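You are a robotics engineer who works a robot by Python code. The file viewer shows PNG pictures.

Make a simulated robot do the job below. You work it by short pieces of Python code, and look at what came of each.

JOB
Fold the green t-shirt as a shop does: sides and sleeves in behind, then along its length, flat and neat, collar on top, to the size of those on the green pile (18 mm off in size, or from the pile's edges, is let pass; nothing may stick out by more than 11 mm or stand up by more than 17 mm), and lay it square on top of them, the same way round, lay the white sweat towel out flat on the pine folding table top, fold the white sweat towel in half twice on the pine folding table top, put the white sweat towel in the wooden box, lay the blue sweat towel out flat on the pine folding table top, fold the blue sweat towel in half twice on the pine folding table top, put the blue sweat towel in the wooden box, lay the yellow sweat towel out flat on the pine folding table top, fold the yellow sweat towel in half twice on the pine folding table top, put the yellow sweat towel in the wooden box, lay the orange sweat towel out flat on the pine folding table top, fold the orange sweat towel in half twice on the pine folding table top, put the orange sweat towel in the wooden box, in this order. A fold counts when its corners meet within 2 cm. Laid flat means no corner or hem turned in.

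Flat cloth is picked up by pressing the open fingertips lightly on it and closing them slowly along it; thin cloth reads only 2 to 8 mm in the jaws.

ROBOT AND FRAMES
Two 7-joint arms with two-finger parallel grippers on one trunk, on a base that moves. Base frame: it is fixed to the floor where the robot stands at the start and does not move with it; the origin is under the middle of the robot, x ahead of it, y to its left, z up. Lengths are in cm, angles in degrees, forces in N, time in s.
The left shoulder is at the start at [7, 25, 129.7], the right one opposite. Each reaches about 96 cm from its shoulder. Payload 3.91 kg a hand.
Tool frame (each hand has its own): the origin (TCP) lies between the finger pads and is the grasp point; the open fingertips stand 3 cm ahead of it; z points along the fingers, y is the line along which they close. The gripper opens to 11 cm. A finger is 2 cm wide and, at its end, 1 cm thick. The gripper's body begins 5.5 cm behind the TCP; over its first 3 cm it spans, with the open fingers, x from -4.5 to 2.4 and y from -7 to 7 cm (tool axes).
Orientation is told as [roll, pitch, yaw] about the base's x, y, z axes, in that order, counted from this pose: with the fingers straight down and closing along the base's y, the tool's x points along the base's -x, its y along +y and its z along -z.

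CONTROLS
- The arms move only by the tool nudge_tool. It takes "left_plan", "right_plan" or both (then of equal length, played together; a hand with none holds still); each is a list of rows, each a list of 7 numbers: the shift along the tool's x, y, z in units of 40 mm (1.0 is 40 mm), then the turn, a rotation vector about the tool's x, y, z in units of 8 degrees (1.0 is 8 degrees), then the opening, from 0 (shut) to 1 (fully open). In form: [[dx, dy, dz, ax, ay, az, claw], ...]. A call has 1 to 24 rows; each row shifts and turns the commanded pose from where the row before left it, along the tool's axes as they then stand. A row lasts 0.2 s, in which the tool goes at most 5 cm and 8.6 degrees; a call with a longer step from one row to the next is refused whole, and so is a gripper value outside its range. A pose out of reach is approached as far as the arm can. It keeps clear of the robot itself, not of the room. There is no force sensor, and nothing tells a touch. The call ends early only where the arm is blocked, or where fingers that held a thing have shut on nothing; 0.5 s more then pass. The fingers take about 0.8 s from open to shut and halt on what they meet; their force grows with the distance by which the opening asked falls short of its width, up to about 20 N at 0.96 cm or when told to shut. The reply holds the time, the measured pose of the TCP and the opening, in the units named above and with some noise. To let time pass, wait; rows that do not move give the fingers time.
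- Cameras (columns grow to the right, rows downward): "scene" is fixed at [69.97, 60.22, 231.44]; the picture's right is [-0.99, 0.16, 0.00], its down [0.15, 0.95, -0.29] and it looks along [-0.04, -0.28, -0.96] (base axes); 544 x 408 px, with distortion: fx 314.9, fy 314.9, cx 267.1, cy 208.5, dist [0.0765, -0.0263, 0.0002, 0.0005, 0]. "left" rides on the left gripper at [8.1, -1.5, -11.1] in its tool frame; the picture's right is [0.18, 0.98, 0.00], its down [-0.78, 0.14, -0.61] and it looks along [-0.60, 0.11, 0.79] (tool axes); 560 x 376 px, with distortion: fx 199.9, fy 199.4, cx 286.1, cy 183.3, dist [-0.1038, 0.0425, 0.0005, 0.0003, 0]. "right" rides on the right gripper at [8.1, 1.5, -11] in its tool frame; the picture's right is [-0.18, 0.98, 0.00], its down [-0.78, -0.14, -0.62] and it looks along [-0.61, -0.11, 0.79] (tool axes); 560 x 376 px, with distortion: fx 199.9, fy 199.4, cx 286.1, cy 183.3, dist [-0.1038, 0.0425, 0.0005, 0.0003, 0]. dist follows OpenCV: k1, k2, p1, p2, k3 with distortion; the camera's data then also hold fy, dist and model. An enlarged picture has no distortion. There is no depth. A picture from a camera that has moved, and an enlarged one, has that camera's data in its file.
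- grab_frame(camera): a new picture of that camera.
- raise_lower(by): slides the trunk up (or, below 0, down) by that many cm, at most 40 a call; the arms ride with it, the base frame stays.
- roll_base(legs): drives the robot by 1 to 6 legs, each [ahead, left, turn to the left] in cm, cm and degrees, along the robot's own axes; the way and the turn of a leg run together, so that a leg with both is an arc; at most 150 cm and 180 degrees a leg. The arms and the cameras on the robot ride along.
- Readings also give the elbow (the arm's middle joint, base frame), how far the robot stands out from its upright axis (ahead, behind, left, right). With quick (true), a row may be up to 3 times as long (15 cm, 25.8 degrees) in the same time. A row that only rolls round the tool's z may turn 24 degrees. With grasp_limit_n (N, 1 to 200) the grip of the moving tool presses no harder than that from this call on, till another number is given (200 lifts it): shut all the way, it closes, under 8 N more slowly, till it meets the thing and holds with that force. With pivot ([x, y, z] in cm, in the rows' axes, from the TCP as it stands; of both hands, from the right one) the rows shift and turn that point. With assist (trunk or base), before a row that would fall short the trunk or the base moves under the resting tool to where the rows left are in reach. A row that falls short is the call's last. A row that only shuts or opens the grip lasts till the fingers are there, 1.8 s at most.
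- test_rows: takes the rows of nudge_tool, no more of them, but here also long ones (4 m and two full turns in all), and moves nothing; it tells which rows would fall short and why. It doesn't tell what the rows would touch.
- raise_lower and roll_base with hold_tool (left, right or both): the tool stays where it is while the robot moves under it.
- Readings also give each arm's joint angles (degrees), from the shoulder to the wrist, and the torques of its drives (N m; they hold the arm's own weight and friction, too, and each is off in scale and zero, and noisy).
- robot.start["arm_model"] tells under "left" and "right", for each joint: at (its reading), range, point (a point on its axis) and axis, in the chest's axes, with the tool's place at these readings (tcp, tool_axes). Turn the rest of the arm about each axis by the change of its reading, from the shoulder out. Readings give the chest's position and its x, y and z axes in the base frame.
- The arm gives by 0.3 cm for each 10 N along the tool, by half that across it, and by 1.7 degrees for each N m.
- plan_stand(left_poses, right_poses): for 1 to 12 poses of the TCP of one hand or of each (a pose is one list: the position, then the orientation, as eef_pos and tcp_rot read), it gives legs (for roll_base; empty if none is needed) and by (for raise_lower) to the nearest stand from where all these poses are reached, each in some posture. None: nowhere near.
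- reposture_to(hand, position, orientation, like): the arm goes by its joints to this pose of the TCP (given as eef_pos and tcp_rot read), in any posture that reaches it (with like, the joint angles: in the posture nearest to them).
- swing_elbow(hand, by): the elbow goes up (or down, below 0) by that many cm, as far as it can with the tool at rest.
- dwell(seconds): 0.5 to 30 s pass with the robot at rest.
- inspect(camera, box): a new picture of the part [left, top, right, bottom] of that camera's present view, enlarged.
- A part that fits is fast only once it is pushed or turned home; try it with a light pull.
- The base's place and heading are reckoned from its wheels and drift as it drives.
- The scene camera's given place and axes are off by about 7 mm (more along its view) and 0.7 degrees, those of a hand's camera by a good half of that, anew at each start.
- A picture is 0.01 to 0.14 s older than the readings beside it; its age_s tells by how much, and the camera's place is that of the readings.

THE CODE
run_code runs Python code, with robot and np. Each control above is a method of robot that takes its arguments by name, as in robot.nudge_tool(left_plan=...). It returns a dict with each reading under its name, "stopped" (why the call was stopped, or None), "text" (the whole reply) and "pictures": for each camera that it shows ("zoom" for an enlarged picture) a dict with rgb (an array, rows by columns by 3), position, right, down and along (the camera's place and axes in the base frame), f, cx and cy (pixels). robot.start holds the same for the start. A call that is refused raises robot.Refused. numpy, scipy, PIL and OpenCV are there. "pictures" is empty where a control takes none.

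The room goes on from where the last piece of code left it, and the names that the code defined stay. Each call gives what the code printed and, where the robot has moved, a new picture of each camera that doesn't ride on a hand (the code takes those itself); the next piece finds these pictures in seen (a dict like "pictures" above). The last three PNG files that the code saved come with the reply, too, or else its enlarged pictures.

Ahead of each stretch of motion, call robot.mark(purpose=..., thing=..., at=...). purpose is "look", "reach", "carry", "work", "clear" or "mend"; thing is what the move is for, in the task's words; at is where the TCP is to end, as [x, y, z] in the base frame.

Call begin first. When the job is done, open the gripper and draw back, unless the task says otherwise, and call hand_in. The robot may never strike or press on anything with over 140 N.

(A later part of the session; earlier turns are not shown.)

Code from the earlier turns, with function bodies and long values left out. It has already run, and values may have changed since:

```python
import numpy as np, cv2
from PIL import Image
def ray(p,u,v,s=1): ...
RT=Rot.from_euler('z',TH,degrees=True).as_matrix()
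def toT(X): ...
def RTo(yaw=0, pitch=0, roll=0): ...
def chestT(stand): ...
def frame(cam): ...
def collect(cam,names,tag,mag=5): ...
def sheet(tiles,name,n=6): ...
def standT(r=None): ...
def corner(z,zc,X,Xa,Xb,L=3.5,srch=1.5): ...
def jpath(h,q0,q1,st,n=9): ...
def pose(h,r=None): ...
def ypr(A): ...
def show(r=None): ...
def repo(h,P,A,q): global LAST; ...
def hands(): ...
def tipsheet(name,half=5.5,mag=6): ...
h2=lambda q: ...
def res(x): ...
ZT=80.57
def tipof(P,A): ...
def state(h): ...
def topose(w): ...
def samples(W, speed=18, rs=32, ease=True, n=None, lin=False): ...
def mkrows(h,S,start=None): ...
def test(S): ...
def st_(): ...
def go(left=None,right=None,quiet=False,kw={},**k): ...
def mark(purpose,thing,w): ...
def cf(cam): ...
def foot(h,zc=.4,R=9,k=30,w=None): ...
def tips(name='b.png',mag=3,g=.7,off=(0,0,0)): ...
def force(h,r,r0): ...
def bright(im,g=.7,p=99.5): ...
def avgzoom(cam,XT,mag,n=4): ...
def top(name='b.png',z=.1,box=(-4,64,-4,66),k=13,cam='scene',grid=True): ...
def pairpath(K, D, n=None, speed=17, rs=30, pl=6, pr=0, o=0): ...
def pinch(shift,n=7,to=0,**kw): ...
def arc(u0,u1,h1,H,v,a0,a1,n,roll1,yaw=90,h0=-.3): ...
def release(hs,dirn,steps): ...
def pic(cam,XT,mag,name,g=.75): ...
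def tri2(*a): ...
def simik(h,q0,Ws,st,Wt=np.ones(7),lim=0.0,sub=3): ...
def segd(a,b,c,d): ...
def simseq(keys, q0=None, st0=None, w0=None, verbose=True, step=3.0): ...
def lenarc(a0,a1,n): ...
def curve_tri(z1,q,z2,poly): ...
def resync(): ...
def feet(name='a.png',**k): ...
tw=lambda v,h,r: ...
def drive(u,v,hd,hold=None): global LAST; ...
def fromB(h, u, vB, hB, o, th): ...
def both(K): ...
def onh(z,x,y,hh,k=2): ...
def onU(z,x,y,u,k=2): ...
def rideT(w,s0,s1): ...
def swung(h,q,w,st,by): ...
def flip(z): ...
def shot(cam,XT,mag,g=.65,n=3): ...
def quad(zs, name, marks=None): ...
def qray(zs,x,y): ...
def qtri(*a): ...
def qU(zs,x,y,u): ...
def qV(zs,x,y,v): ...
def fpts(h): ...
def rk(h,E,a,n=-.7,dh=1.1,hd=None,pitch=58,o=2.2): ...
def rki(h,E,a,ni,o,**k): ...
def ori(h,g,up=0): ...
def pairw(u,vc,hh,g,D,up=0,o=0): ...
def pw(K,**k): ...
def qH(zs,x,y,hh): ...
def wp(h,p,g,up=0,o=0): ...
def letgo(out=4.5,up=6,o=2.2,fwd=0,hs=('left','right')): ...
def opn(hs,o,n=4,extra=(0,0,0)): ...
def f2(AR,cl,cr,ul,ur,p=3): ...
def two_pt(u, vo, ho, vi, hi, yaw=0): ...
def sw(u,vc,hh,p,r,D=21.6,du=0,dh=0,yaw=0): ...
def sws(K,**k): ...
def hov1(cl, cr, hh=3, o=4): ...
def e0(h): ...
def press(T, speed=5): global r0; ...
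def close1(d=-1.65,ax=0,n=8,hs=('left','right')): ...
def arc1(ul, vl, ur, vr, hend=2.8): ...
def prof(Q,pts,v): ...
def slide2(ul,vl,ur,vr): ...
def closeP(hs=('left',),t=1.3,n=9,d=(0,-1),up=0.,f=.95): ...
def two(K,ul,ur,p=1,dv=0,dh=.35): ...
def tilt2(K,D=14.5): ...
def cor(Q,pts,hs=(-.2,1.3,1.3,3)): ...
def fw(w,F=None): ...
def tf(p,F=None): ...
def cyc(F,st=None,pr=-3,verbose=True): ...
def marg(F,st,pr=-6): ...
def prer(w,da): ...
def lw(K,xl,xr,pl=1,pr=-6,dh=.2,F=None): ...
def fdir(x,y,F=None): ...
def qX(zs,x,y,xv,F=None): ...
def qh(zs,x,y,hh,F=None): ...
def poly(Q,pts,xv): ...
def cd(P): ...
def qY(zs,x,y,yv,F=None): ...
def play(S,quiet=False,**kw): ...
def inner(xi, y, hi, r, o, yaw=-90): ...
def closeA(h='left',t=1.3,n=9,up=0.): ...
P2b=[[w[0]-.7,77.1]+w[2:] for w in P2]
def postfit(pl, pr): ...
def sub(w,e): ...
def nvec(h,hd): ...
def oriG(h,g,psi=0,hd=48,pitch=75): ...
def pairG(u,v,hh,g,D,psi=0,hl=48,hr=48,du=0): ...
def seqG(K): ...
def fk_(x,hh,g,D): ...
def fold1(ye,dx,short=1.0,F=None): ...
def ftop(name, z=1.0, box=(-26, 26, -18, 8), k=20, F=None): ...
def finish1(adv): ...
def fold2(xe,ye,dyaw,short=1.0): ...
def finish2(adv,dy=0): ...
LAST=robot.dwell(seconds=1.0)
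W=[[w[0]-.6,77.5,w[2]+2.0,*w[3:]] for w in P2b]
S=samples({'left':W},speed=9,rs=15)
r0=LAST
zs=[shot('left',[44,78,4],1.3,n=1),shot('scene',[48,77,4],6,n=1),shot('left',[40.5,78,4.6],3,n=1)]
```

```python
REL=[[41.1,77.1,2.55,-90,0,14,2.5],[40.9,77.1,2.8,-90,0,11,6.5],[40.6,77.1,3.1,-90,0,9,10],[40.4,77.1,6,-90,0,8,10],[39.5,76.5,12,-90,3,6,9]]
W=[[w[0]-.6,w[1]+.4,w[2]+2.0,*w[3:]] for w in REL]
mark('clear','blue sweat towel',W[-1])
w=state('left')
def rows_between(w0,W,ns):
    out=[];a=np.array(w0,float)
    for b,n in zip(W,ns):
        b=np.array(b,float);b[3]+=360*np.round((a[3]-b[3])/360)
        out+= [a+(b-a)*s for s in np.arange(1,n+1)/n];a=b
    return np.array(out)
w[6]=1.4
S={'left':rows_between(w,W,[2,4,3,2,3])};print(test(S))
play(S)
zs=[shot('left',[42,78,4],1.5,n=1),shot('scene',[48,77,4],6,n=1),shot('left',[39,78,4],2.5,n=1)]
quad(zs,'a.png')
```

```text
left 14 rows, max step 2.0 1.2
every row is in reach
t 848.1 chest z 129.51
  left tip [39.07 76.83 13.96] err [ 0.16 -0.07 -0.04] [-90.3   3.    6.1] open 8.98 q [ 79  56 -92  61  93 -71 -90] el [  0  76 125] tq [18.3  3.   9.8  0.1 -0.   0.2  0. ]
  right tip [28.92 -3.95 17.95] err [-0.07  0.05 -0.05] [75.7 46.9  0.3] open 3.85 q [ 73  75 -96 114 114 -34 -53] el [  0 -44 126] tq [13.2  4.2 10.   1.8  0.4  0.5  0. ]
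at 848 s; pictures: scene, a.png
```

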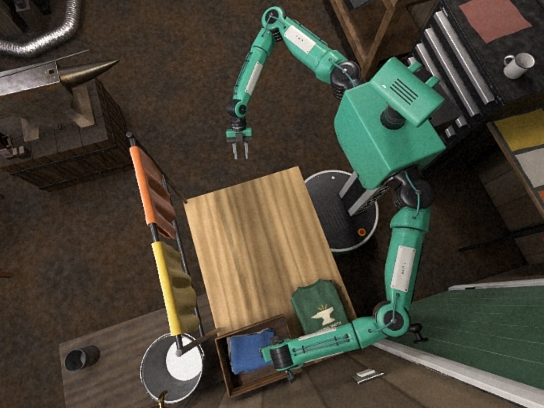

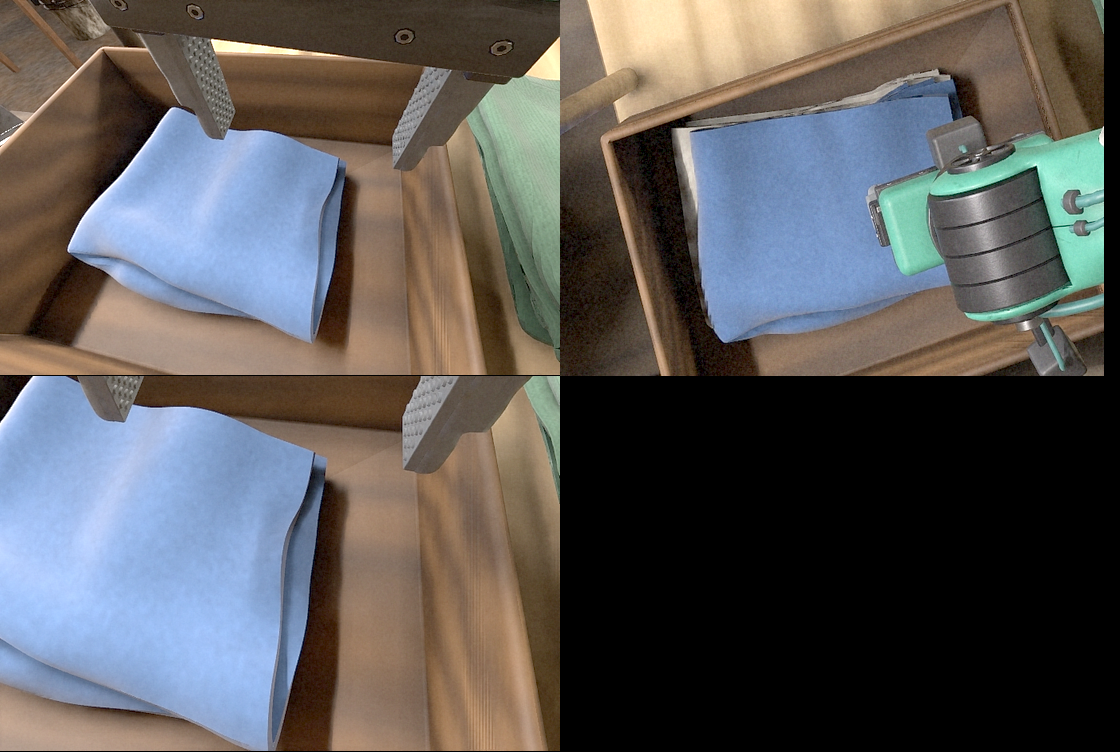

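```python
zs=[shot('scene',[60,48,56],5),shot('scene',[60,18,56],5),shot('scene',[40,71,4],12),shot('left',[38.5,72,4],5)]
quad(zs,'a.png')
hands()
```

```text
at 848 s; pictures: a.png, left.png, right.png
```

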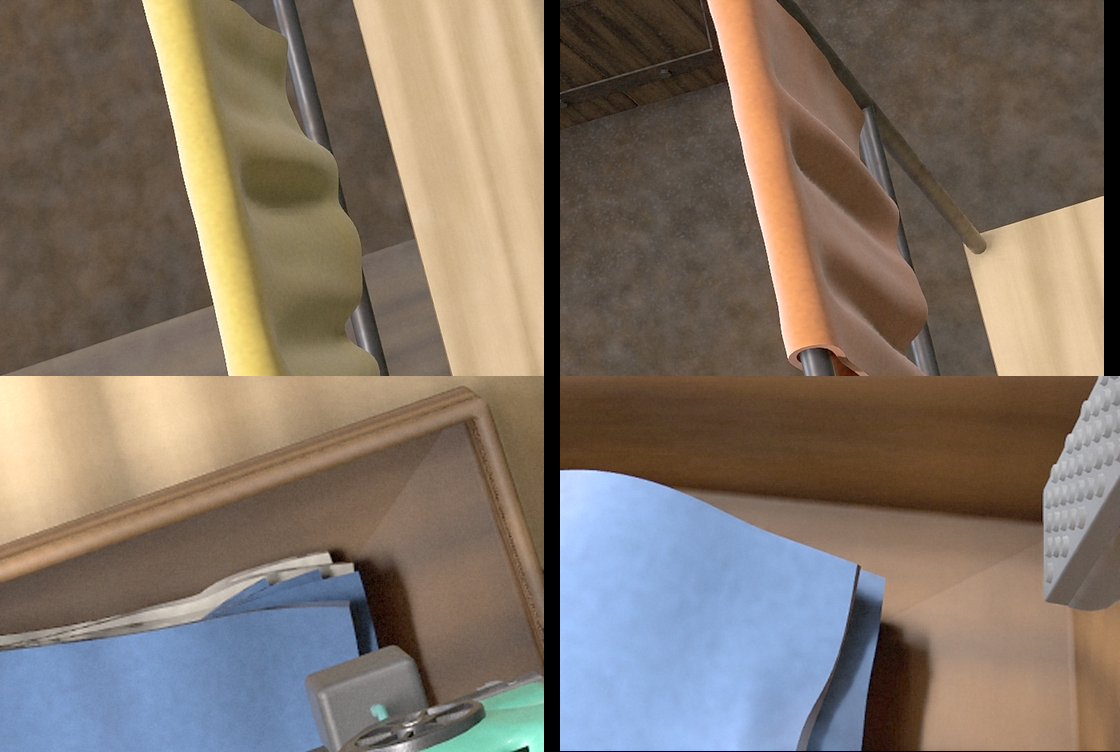

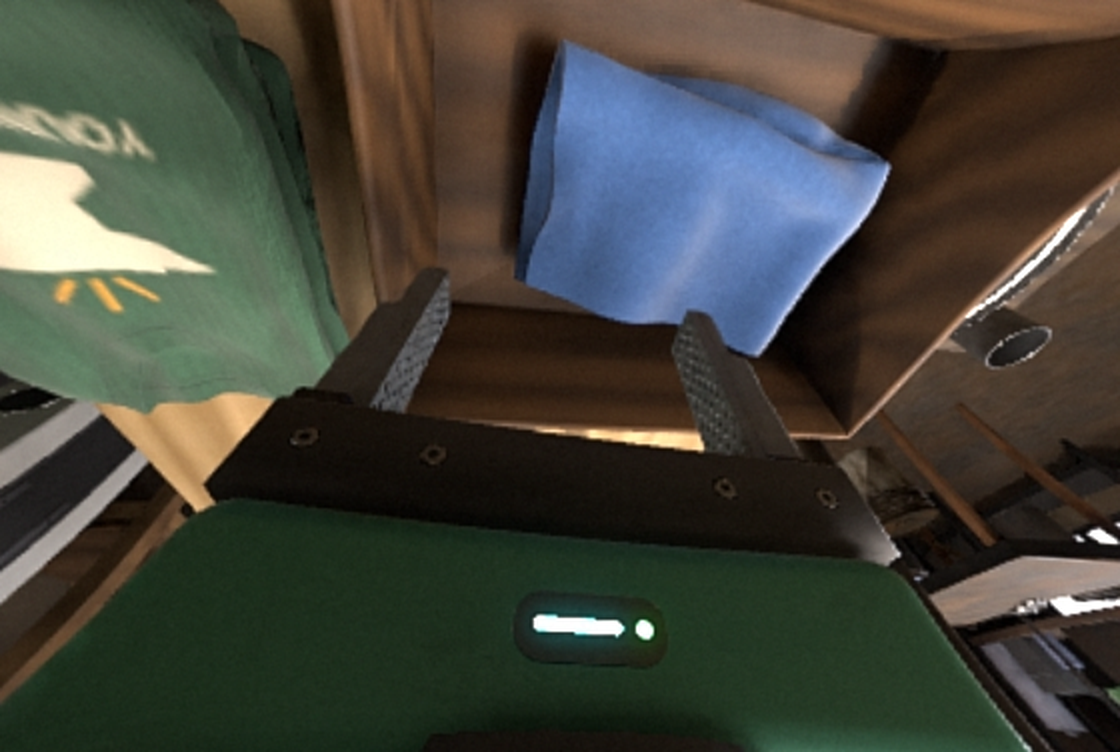

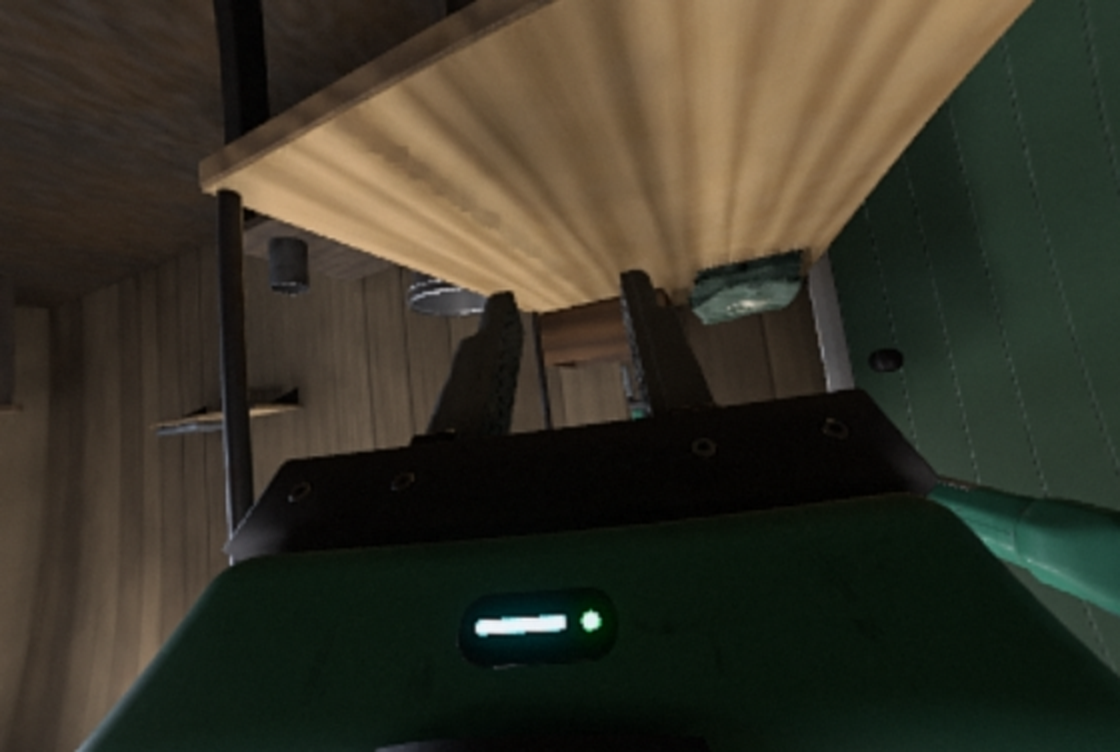

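```python
z=shot('scene',[40,70.5,3.5],24,n=6)
zs=[z];Image.fromarray(z['show']).resize((1088,816),Image.LANCZOS).save('a.png');print(z['show'].shape)
```

```text
(410, 544, 3)
at 848 s; pictures: a.png
```

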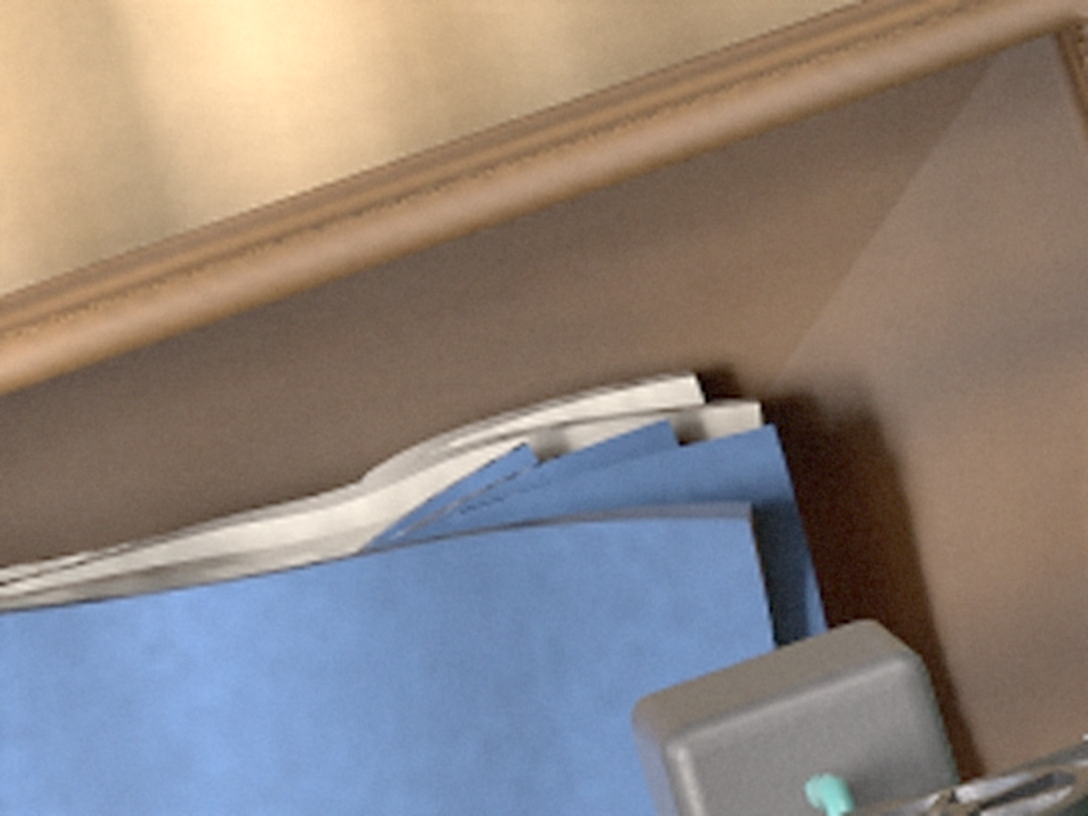

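```python
def pH(z,x,y,hh):
    o,d=ray(z,x,y,1);o=toT(o);d=d@RT;return (o+d*(ZT+hh-o[2])/d[2]-[0,0,ZT]).round(2)
print(z['f'])
cd([pH(z,x/2,y/2,hh) for x,y,hh in((528,443,2.3),(668,421,2.7),(774,424,3.1),(751,503,3.6))])
print(pH(z,695/2,373/2,1),pH(z,760/2,403/2,1.5))
```

```text
5082.2
[[40.45, 70.55, 2.3], [38.53, 70.84, 2.7], [37.15, 71.29, 3.1], [37.76, 72.11, 3.6]]
max horizontal 3.38
[38.   70.48  1.  ] [37.26 71.09  1.5 ]
at 848 s; pictures: none, as the robot has not moved
```

```python
zA=[shot('left',[38.5,77.5,3],2.6),shot('left',[39.5,84,3],6),shot('left',[38.5,73,3],6),shot('left',[55,80,3],3)]
quad(zA,'a.png')
for z_ in zA[:1]: print(toT(z_['position'])-[0,0,ZT])
```

```text
[36.23 85.57 27.5 ]
at 848 s; pictures: a.png
```

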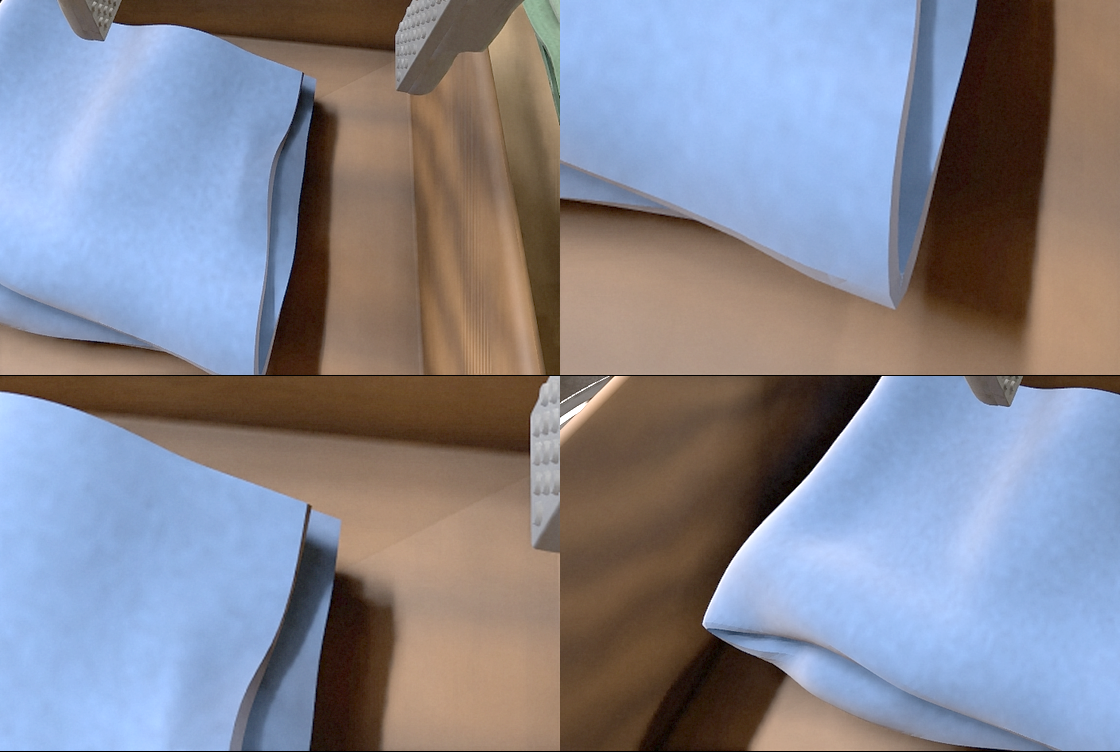

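```python
for hh in (2.8,3.3,3.8,4.3):
    print(hh,'L4c',qH(zA,308,504,hh),'L3c',qH(zA,341,521,hh),'loop',qH(zA,895,307,hh))
print('L3 hem',[qH(zA,x,y,3.0).tolist() for x,y in((316,80),(310,130),(302,190),(295,240),(283,300),(272,360))])
print('L4 hem',[qH(zA,x,y,3.6).tolist() for x,y in((303,74),(297,110),(277,155),(272,200),(269,250),(262,310),(256,360))])
print('floor corner',qH(zA,411,88,.2),'floor/near wall',qH(zA,420,300,.2),'rim',qH(zA,520,300,12.2))
print('scene floor corner', pH(z,790/2,365/2,.2), 'rim corner',pH(z,1052/2,38/2,12.2))
print('L4 hem side face px', qH(zA,255,680,3.6),qH(zA,245,680,3.6))
```

```text
2.8 L4c [37.89 71.48  2.8 ] L3c [37.07 71.83  2.8 ] loop [38.1  85.58  2.8 ]
3.3 L4c [37.86 71.77  3.3 ] L3c [37.06 72.11  3.3 ] loop [38.06 85.58  3.3 ]
3.8 L4c [37.82 72.05  3.8 ] L3c [37.04 72.38  3.8 ] loop [38.03 85.58  3.8 ]
4.3 L4c [37.79 72.34  4.3 ] L3c [37.02 72.66  4.3 ] loop [37.99 85.58  4.3 ]
L3 hem [[37.05, 72.02, 3.0], [37.1, 74.96, 3.0], [37.18, 77.98, 3.0], [37.25, 80.18, 3.0], [37.48, 82.51, 3.0], [37.64, 84.55, 3.0]]
L4 hem [[37.77, 72.09, 3.6], [37.85, 74.23, 3.6], [38.55, 76.72, 3.6], [38.48, 78.83, 3.6], [38.3, 80.89, 3.6], [38.25, 83.07, 3.6], [38.22, 84.69, 3.6]]
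floor corner [31.47 70.24  0.2 ] floor/near wall [31.44 81.07  0.2 ] rim [31.11 82.61 12.2 ]
scene floor corner [36.71 70.84  0.2 ] rim corner [32.25 67.23 12.2 ]
L4 hem side face px [38.47 76.2   3.6 ] [38.68 76.23  3.6 ]
at 848 s; pictures: none, as the robot has not moved
```

```python
def bx(uo,ho,ui,hi,v=76.9,pitch=0):
    # waypoint in the box from the outer and the inner pad's tip edges
    gap=np.hypot(ui-uo,hi-ho);r=np.degrees(np.arctan2(hi-ho,ui-uo))
    return [(uo+ui)/2,v,(ho+hi)/2,-90,pitch,r,max(0,gap-.6)]
def wallgap(w,hw=5.7):
    r=np.radians(w[5]);cu=w[0]-8.5*np.sin(r)-hw*np.cos(r);ch=w[2]+8.5*np.cos(r)-hw*np.sin(r)
    return round(cu-max(0,12.2-ch)*np.tan(r)-31.3,2) if ch<12.7 else 9
w=bx(36.4,3.3,42.55,4.1);w[0]-=.16;w[1]+=.07
print(np.round(w,2),wallgap(w))
mark('mend','blue sweat towel',w)
go(left=[w],speed=7,rs=10)
zB=[shot('left',[38.5,77.5,3],1.9),shot('left',[37.5,76,3],5),shot('left',[38,72,3],5),shot('left',[38.5,84.5,3],4)]
quad(zB,'a.png')
```

```text
[ 39.32  76.97   3.7  -90.     0.     7.41   5.6 ] 1.16
t 850.5 chest z 129.37
  left tip [39.55 76.82  3.71] err [ 0.23 -0.14  0.01] [-90.3   0.1   7.5] open 5.61 q [ 71  50 -94  54  91 -60 -91] el [  2  74 120] tq [18.2  5.5  8.6 -0.1 -0.2  0.   0. ]
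  right tip [28.92 -3.97 17.95] err [-0.07  0.03 -0.05] [75.7 46.9  0.3] open 3.85 q [ 73  75 -96 115 114 -35 -52] el [  0 -44 126] tq [12.7  4.3  9.9  1.4  0.4  0.4  0. ]
at 851 s; pictures: scene, a.png
```

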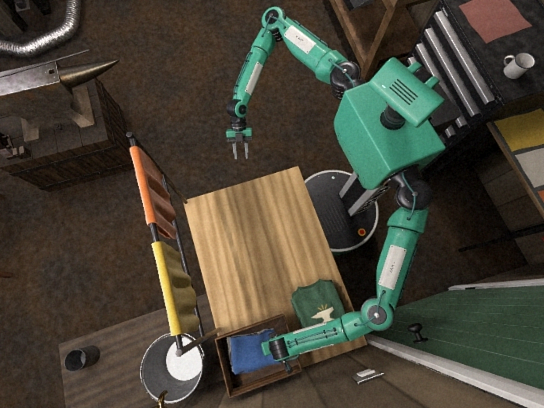

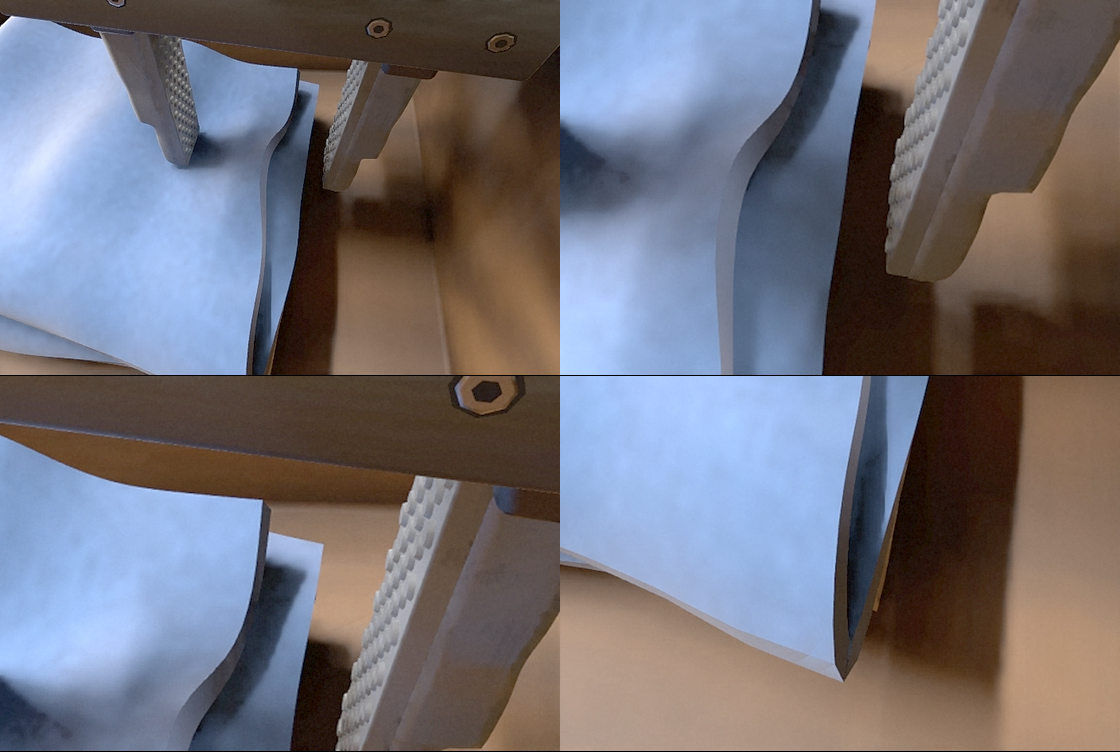

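```python
print('L3c',qtri((zA,(341,521)),(zB,(323,545))))
print('L4c',qtri((zA,(308,504)),(zB,(263,501))))
print('loop',qtri((zA,(895,307)),(zB,(843,680))))
print('L3 hem',[qH(zB,x,y,3.3).tolist() for x,y in((319,86),(308,150),(302,200),(295,260),(285,320))])
print('white corner',qH(zB,877,611,1.0),qH(zB,877,611,1.5))
print('outer tip',qH(zB,888,272,3.3),'inner tip',qH(zB,188,167,4.1))
print('floor/near wall',qH(zB,432,240,.2),qH(zB,441,330,.2))
print(round(float(force('left',LAST,r0)),1))
```

```text
L3c (array([37.  , 72.58,  4.16]), array([0.03, 0.03]))
L4c (array([37.8 , 73.34,  6.02]), array([0.12, 0.12]))
loop (array([37.84, 85.6 ,  5.8 ]), array([0.04, 0.04]))
L3 hem [[36.98, 71.93, 3.3], [37.21, 75.98, 3.3], [37.24, 78.48, 3.3], [37.27, 80.93, 3.3], [37.4, 82.97, 3.3]]
white corner [37.97 84.89  1.  ] [37.92 84.89  1.5 ]
outer tip [36.42 77.78  3.3 ] inner tip [42.36 77.91  4.1 ]
floor/near wall [31.37 78.29  0.2 ] [31.45 81.88  0.2 ]
2.8
at 851 s; pictures: none, as the robot has not moved
```

```python
eL=e0('left');print(eL)
K=[bx(37.15,3.25,42.55,4.1),bx(37.7,3.5,42.55,4.12),bx(38.3,3.85,42.55,4.15)]
K=[sub(k,[.2,-.1,0]) for k in K]
play({'left':rows_between(state('left'),K,[2,2,2])})
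zC=[shot('left',[38.5,77.5,3],1.9),shot('left',[38,78,3.5],5),shot('left',[38,72,3],5),shot('left',[38.5,82.5,3],4)]
quad(zC,'a.png')
```

```text
[ 0.23 -0.14  0.01]
t 852.9 chest z 129.42
  left tip [40.49 76.9   3.9 ] err [ 0.27 -0.1  -0.1 ] [-90.3   0.1   4.1] open 3.67 q [ 72  46 -96  48  94 -64 -95] el [  4  72 120] tq [19.7  5.   8.1 -0.3 -0.3  0.3  0.1]
  right tip [28.92 -3.97 17.95] err [-0.07  0.03 -0.05] [75.7 46.9  0.3] open 3.85 q [ 73  75 -96 115 114 -35 -52] el [  0 -44 126] tq [13.4  4.  10.1  1.9  0.4  0.5  0. ]
at 853 s; pictures: scene, a.png
```

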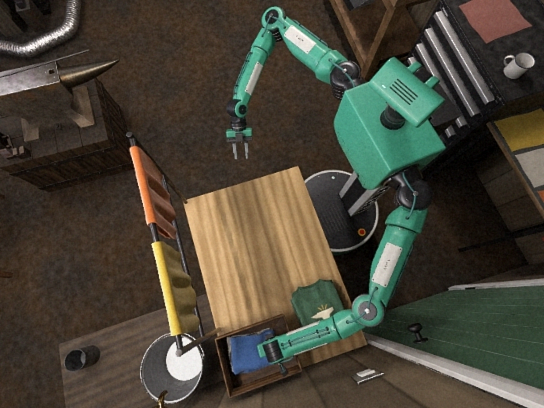

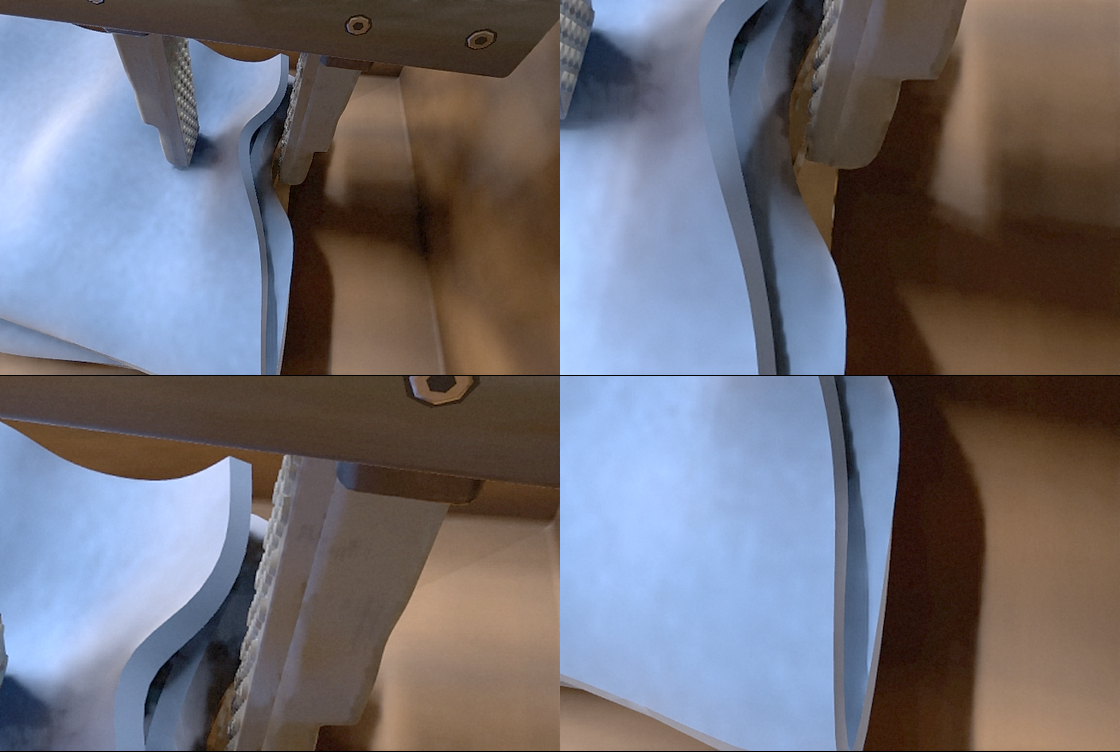

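```python
K=[bx(39.8,3.95,42.5,4.2),bx(41.0,4.1,42.45,4.3)]
K=[sub(k,[.25,-.1,-.05]) for k in K];k=K[-1].copy();k[6]=0;K.append(k)
print(np.round(K,2))
play({'left':rows_between(state('left'),K,[3,2,2])})
zC=[shot('left',[41,77.5,4],1.9),shot('left',[41.5,78,4.5],5),shot('scene',[44,76,4],7),shot('left',[40,82.5,4],4)]
quad(zC,'a.png')
```

```text
[[ 40.9   77.     4.12 -90.     0.     5.29   2.11]
 [ 41.48  77.     4.25 -90.     0.     7.85   0.86]
 [ 41.48  77.     4.25 -90.     0.     7.85   0.  ]]
t 855.1 chest z 129.42
  left tip [41.73 76.92  4.22] err [ 0.25 -0.06 -0.03] [-90.3   0.2   8. ] open 0.92 q [ 72  47 -95  48  94 -60 -94] el [  4  73 120] tq [19.8  4.6  8.1 -0.1 -0.   0.6  0. ]
  right tip [28.9  -3.96 17.96] err [-0.09  0.04 -0.04] [75.7 46.9  0.3] open 3.85 q [ 73  75 -96 115 114 -35 -52] el [  0 -44 126] tq [13.1  4.8  9.7  1.8  0.4  0.5  0.1]
at 855 s; pictures: scene, a.png
```

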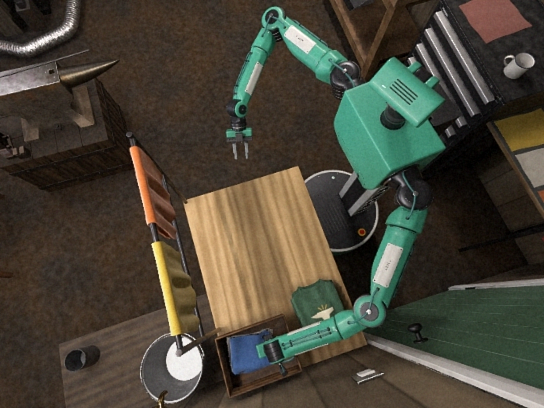

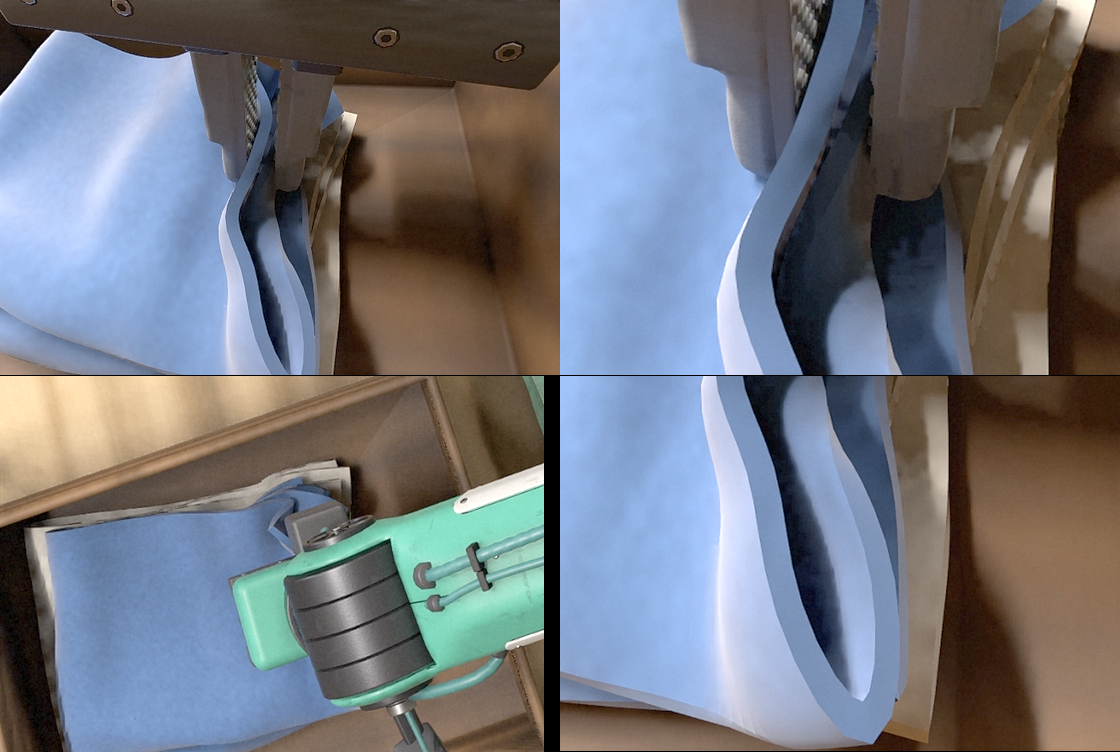

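```python
zS=shot('scene',[50,76,4],7);print([pH(zS,*p,3.6) for p in ((0,0),)])
W=[[43.0,76.9,7.8,-90,0,12,0],[47,76.8,13,-90,0,18,0],[52.3,76.7,17,-90,0,22,0]]
S=samples({'left':W},speed=8,rs=12);print(test(S));play(S)
zC=[shot('left',[46,77.5,6],1.2),shot('left',[40,76,3],3),shot('scene',[50,75,4],7),zS]
quad(zC,'a.png')
```

```text
[array([62.96, 59.01,  3.6 ])]
left 14 rows, max step 1.5 1.5
every row is in reach
t 859.2 chest z 129.48
  left tip [52.57 76.52 17.01] err [ 0.26 -0.18  0.01] [-90.3  -0.   22.2] open 0.88 q [ 80  42 -89  40  93 -58 -98] el [  8  70 124] tq [22.9  2.9  8.2  0.2 -0.2  0.7  0. ]
  right tip [28.93 -3.98 17.95] err [-0.06  0.03 -0.05] [75.7 46.9  0.3] open 3.85 q [ 73  75 -96 115 114 -34 -52] el [  0 -44 126] tq [13.   4.1  9.6  2.5  0.4  0.5  0. ]
at 859 s; pictures: scene, a.png
```

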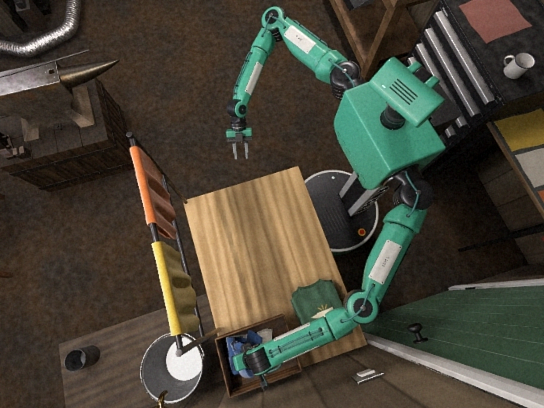

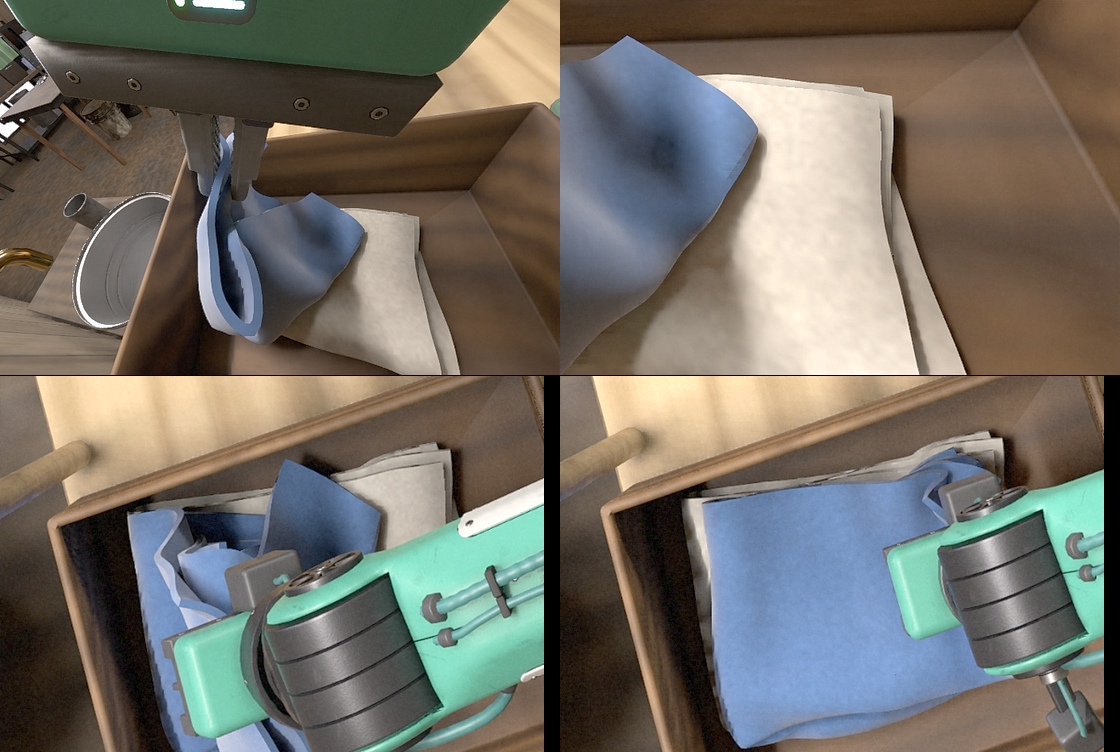

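```python
zD=[shot('left',[47,75,6],2.6,g=.55),shot('left',[51,80,12],2.6,g=.55),shot('scene',[48,72,5],13,g=.55),shot('right',[52,75,15],9,g=.55)]
quad(zD,'a.png')
print(qtri((zC,(627,37)),(zC,(287,460))),qtri((zC,(760,128)),(zC,(381,510))))
```

```text
(array([47.49, 68.49,  1.58]), array([0.07, 0.07])) (array([42.48, 73.21,  1.67]), array([0.34, 0.34]))
at 859 s; pictures: a.png
```

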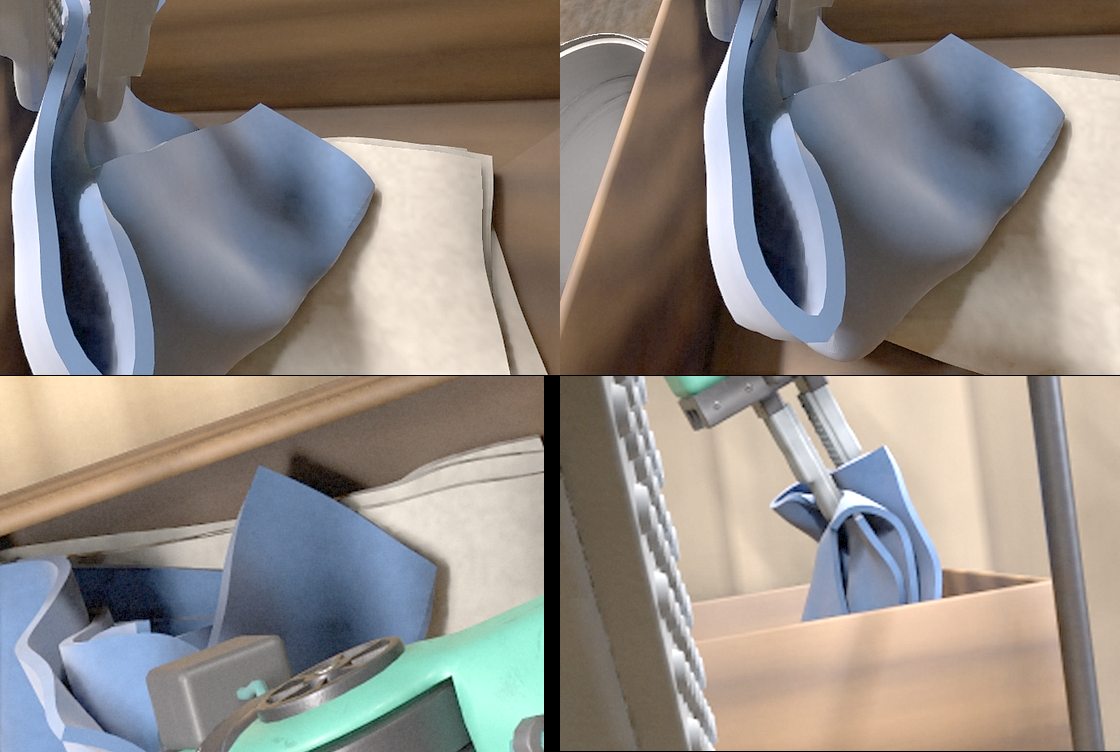

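```python
mark('mend','blue sweat towel',[30,35,40])
W=[[51.5,76.5,22,-90,0,18,0],[49.5,76.3,29,-90,0,14,0]]
S=samples({'left':W},speed=8,rs=12);print(test(S));play(S)
zD=[shot('left',[48,76,12],1.3,g=.55),shot('left',[48,76,6],2.6,g=.55),shot('scene',[48,75,8],7,g=.55),shot('right',[49,76,17],6,g=.55)]
quad(zD,'a.png')
```

```text
left 11 rows, max step 1.5 1.1
every row is in reach
t 861.9 chest z 129.25
  left tip [49.71 76.24 29.06] err [ 0.19 -0.05  0.06] [-90.3  -0.   14.4] open 0.88 q [ 92  44 -92  45  92 -77 -95] el [  7  71 130] tq [22.  -0.9  8.8 -0.3 -0.1  0.3  0. ]
  right tip [28.92 -3.96 17.95] err [-0.07  0.04 -0.05] [75.7 46.9  0.3] open 3.85 q [ 73  75 -96 115 114 -35 -52] el [  0 -44 126] tq [12.9  4.1  9.9  1.8  0.4  0.5  0.1]
at 862 s; pictures: scene, a.png
```

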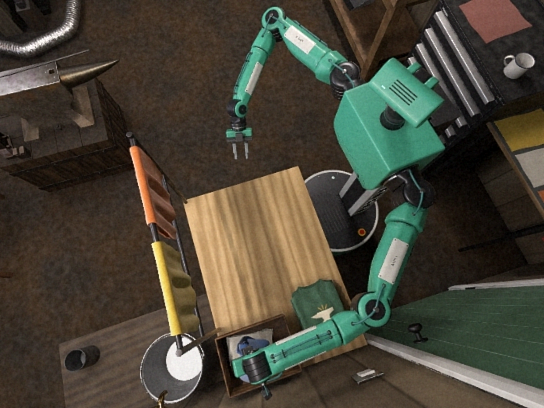

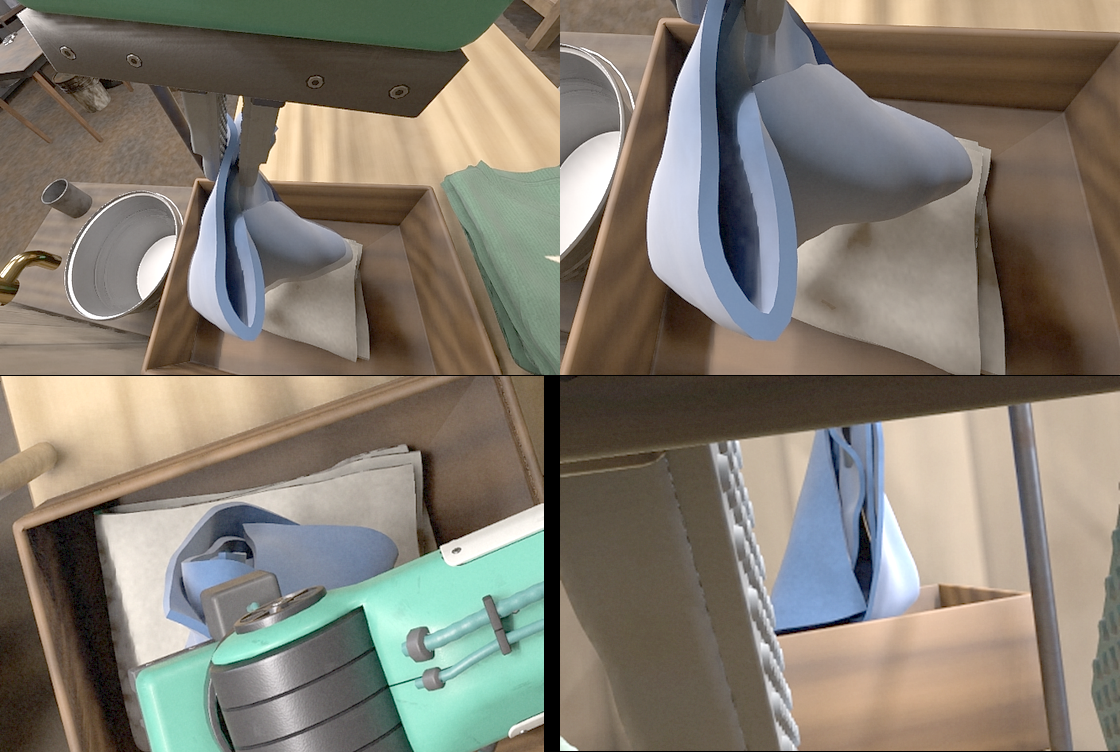

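```python
L=[[47.5,75,37.5,-90,0,10,0],[40,56,43,-90,5,5,0],[30,30,48,-90,15,0,0]]
R=[[29,-4,24,78,52,0,3.6],[29,-1,37,83,62,0,3.3],[29,5,48,88,68,0,3.0]]
S=samples({'left':L,'right':R},speed=16,rs=20);print(test(S))
play(S)
LAST=robot.dwell(seconds=1.5)
zD=[shot('right',[30,27,40],1.8,g=.6,n=1),shot('right',[30,25,47],4,g=.6,n=1),shot('scene',[30,27,42],6,g=.6,n=1),shot('left',[30,28,40],1.5,g=.6,n=1)]
quad(zD,'a.png')
```

```text
left 21 rows, max step 3.7 1.4
right 21 rows, max step 2.0 1.9
every row is in reach
t 867.2 chest z 129.58
  left tip [29.88 29.86 48.12] err [-0.11 -0.13  0.12] [-90.2  15.1  -0.2] open 0.88 q [108  34 -83  96 114 -91 -29] el [ 10  66 140] tq [18.6 -1.4 11.4 -3.2  0.2  0.2 -0. ]
  right tip [29.02  4.97 47.99] err [ 0.01 -0.02 -0.  ] [87.2 67.8  0.5] open 2.95 q [ 88  69 -76 115 141 -49 -50] el [  4 -42 130] tq [15.1  0.2 10.3 -1.   0.6  0.6  0. ]
at 869 s; pictures: scene, a.png
```

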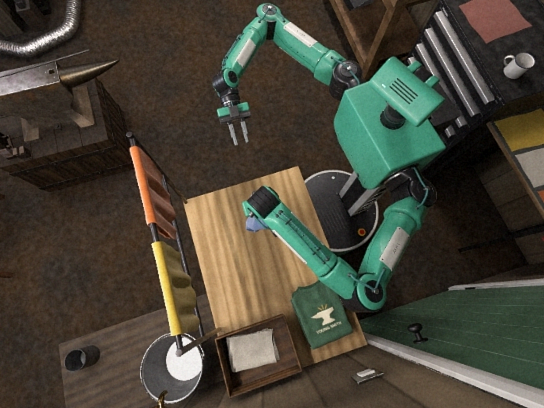

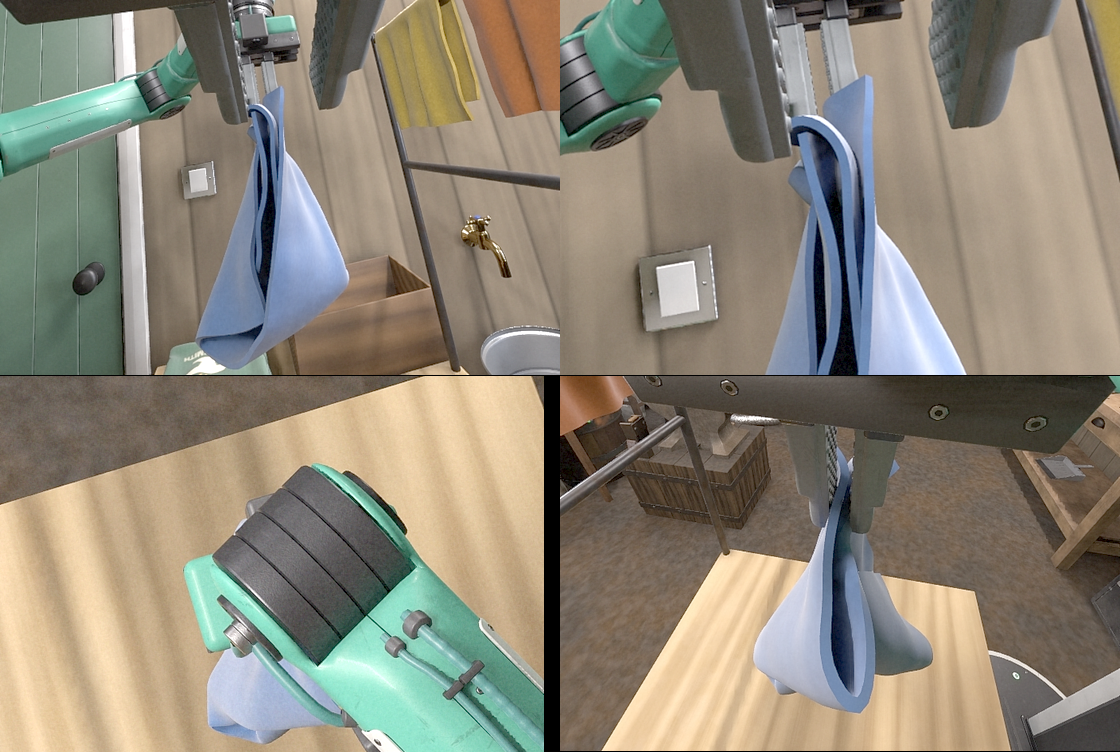

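```python
zE=[shot('right',[31,24.5,50],6,g=.6,n=2),shot('left',[30,25,50],3.5,g=.6,n=2),shot('right',[29,25,30],4,g=.6,n=2),shot('scene',[31,24,51],12,g=.6,n=2)]
quad(zE,'a.png')
for v in(23.5,24.5,25.5): print(qV(zD,866,76,v),qV(zD,795,120,v),qV(zD,867,200,v),qV(zD,262,325,v))
```

```text
[31.85 23.5  51.17] [28.38 23.5  49.72] [30.96 23.5  45.82] [26.72 23.5  31.24]
[31.99 24.5  51.32] [28.41 24.5  49.83] [31.07 24.5  45.81] [26.71 24.5  30.82]
[32.13 25.5  51.48] [28.45 25.5  49.94] [31.18 25.5  45.81] [26.69 25.5  30.39]
at 869 s; pictures: a.png
```

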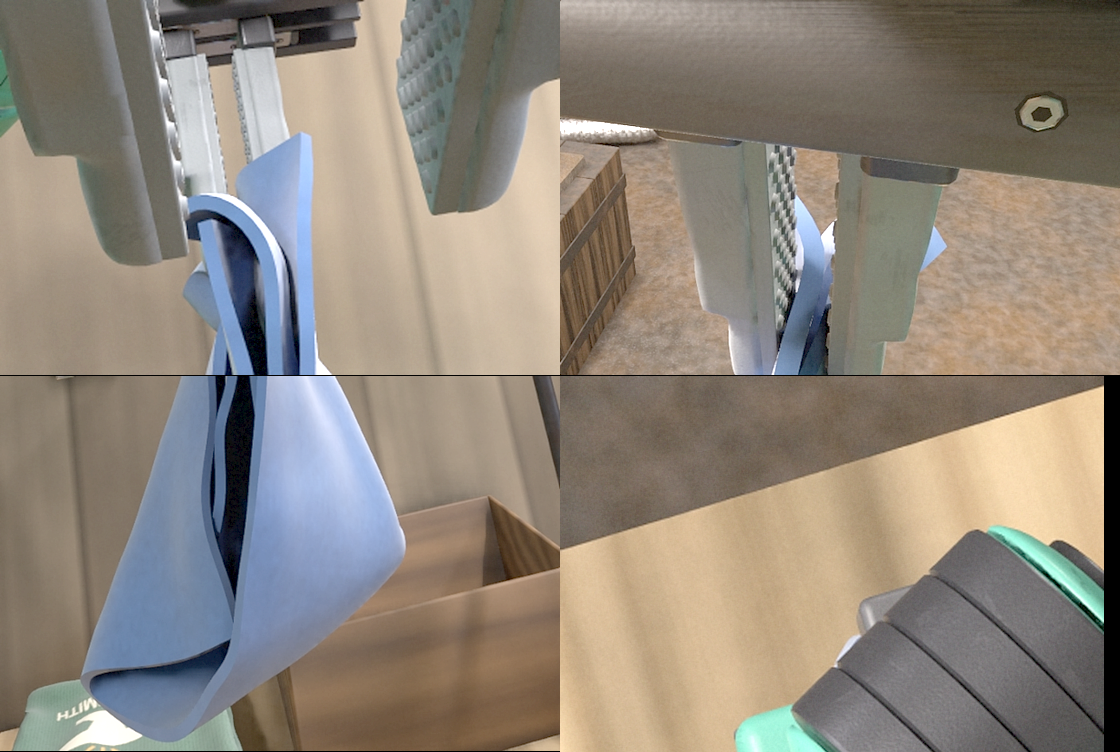

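```python
def along(P,yaw,pitch,roll,a,n=0,x=0,o=2.4):
    # tips at P + a*toolz + n*(closing axis, toward +u) + x*toolx
    A=RTo(yaw,pitch,roll);y=A[:,1]*np.sign(A[0,1]);p=np.array(P,float)+a*A[:,2]+n*y+x*A[:,0]
    return [*p,yaw,pitch,roll,o]
C=[31.9,24.0,51.2]
W=[along(C,97,50,0,-10,o=2.8),along(C,100,42,0,-4,.4),along(C,100,40,0,2.3,.9)]
print(np.round(W,1))
S=samples({'right':W},speed=10,rs=20);print(test(S))
print(RTo(100,40,0).round(2))
```

```text
[[ 32.8  16.4  57.6  97.   50.    0.    2.8]
 [ 32.8  21.4  54.2 100.   42.    0.    2.4]
 [ 32.5  25.6  49.4 100.   40.    0.    2.4]]
right 17 rows, max step 2.7 3.2
every row is in reach
[[ 0.13 -0.98 -0.11]
 [-0.75 -0.17  0.63]
 [-0.64 -0.   -0.77]]
at 869 s; pictures: scene
```

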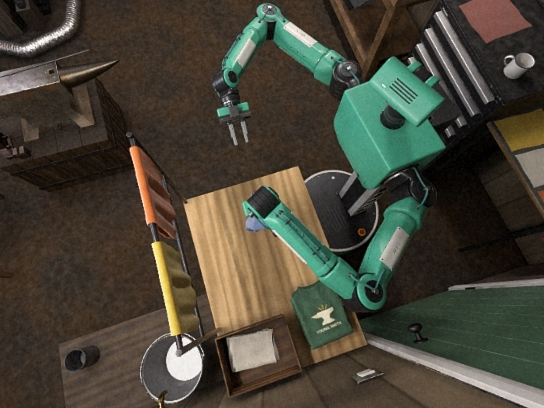

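```python
mark('mend','blue sweat towel',W[2])
go(right=[along(C,95,54,0,-11,o=2.8),W[1]],speed=12,rs=22)
zF=[shot('right',[31.5,24.5,50],4,g=.6,n=2),shot('right',[31,24,46],2,g=.6,n=2),shot('left',[31,24,51],2.5,g=.6,n=2),zE[0]]
quad(zF,'a.png')
```

```text
t 873.0 chest z 129.56
  left tip [29.91 29.95 48.1 ] err [-0.07 -0.04  0.1 ] [-90.3  15.2  -0.2] open 0.88 q [108  34 -83  96 114 -91 -29] el [ 10  66 140] tq [18.7 -1.1 11.3 -2.8  0.1  0.3  0.1]
  right tip [32.9  21.29 54.22] err [ 0.14 -0.15  0.05] [99.9 42.   0. ] open 2.35 q [109  34 -84  91 130 -70 -35] el [ 19 -25 141] tq [22.  -1.1 10.5 -2.8  0.5  0.5  0. ]
at 873 s; pictures: scene, a.png
```

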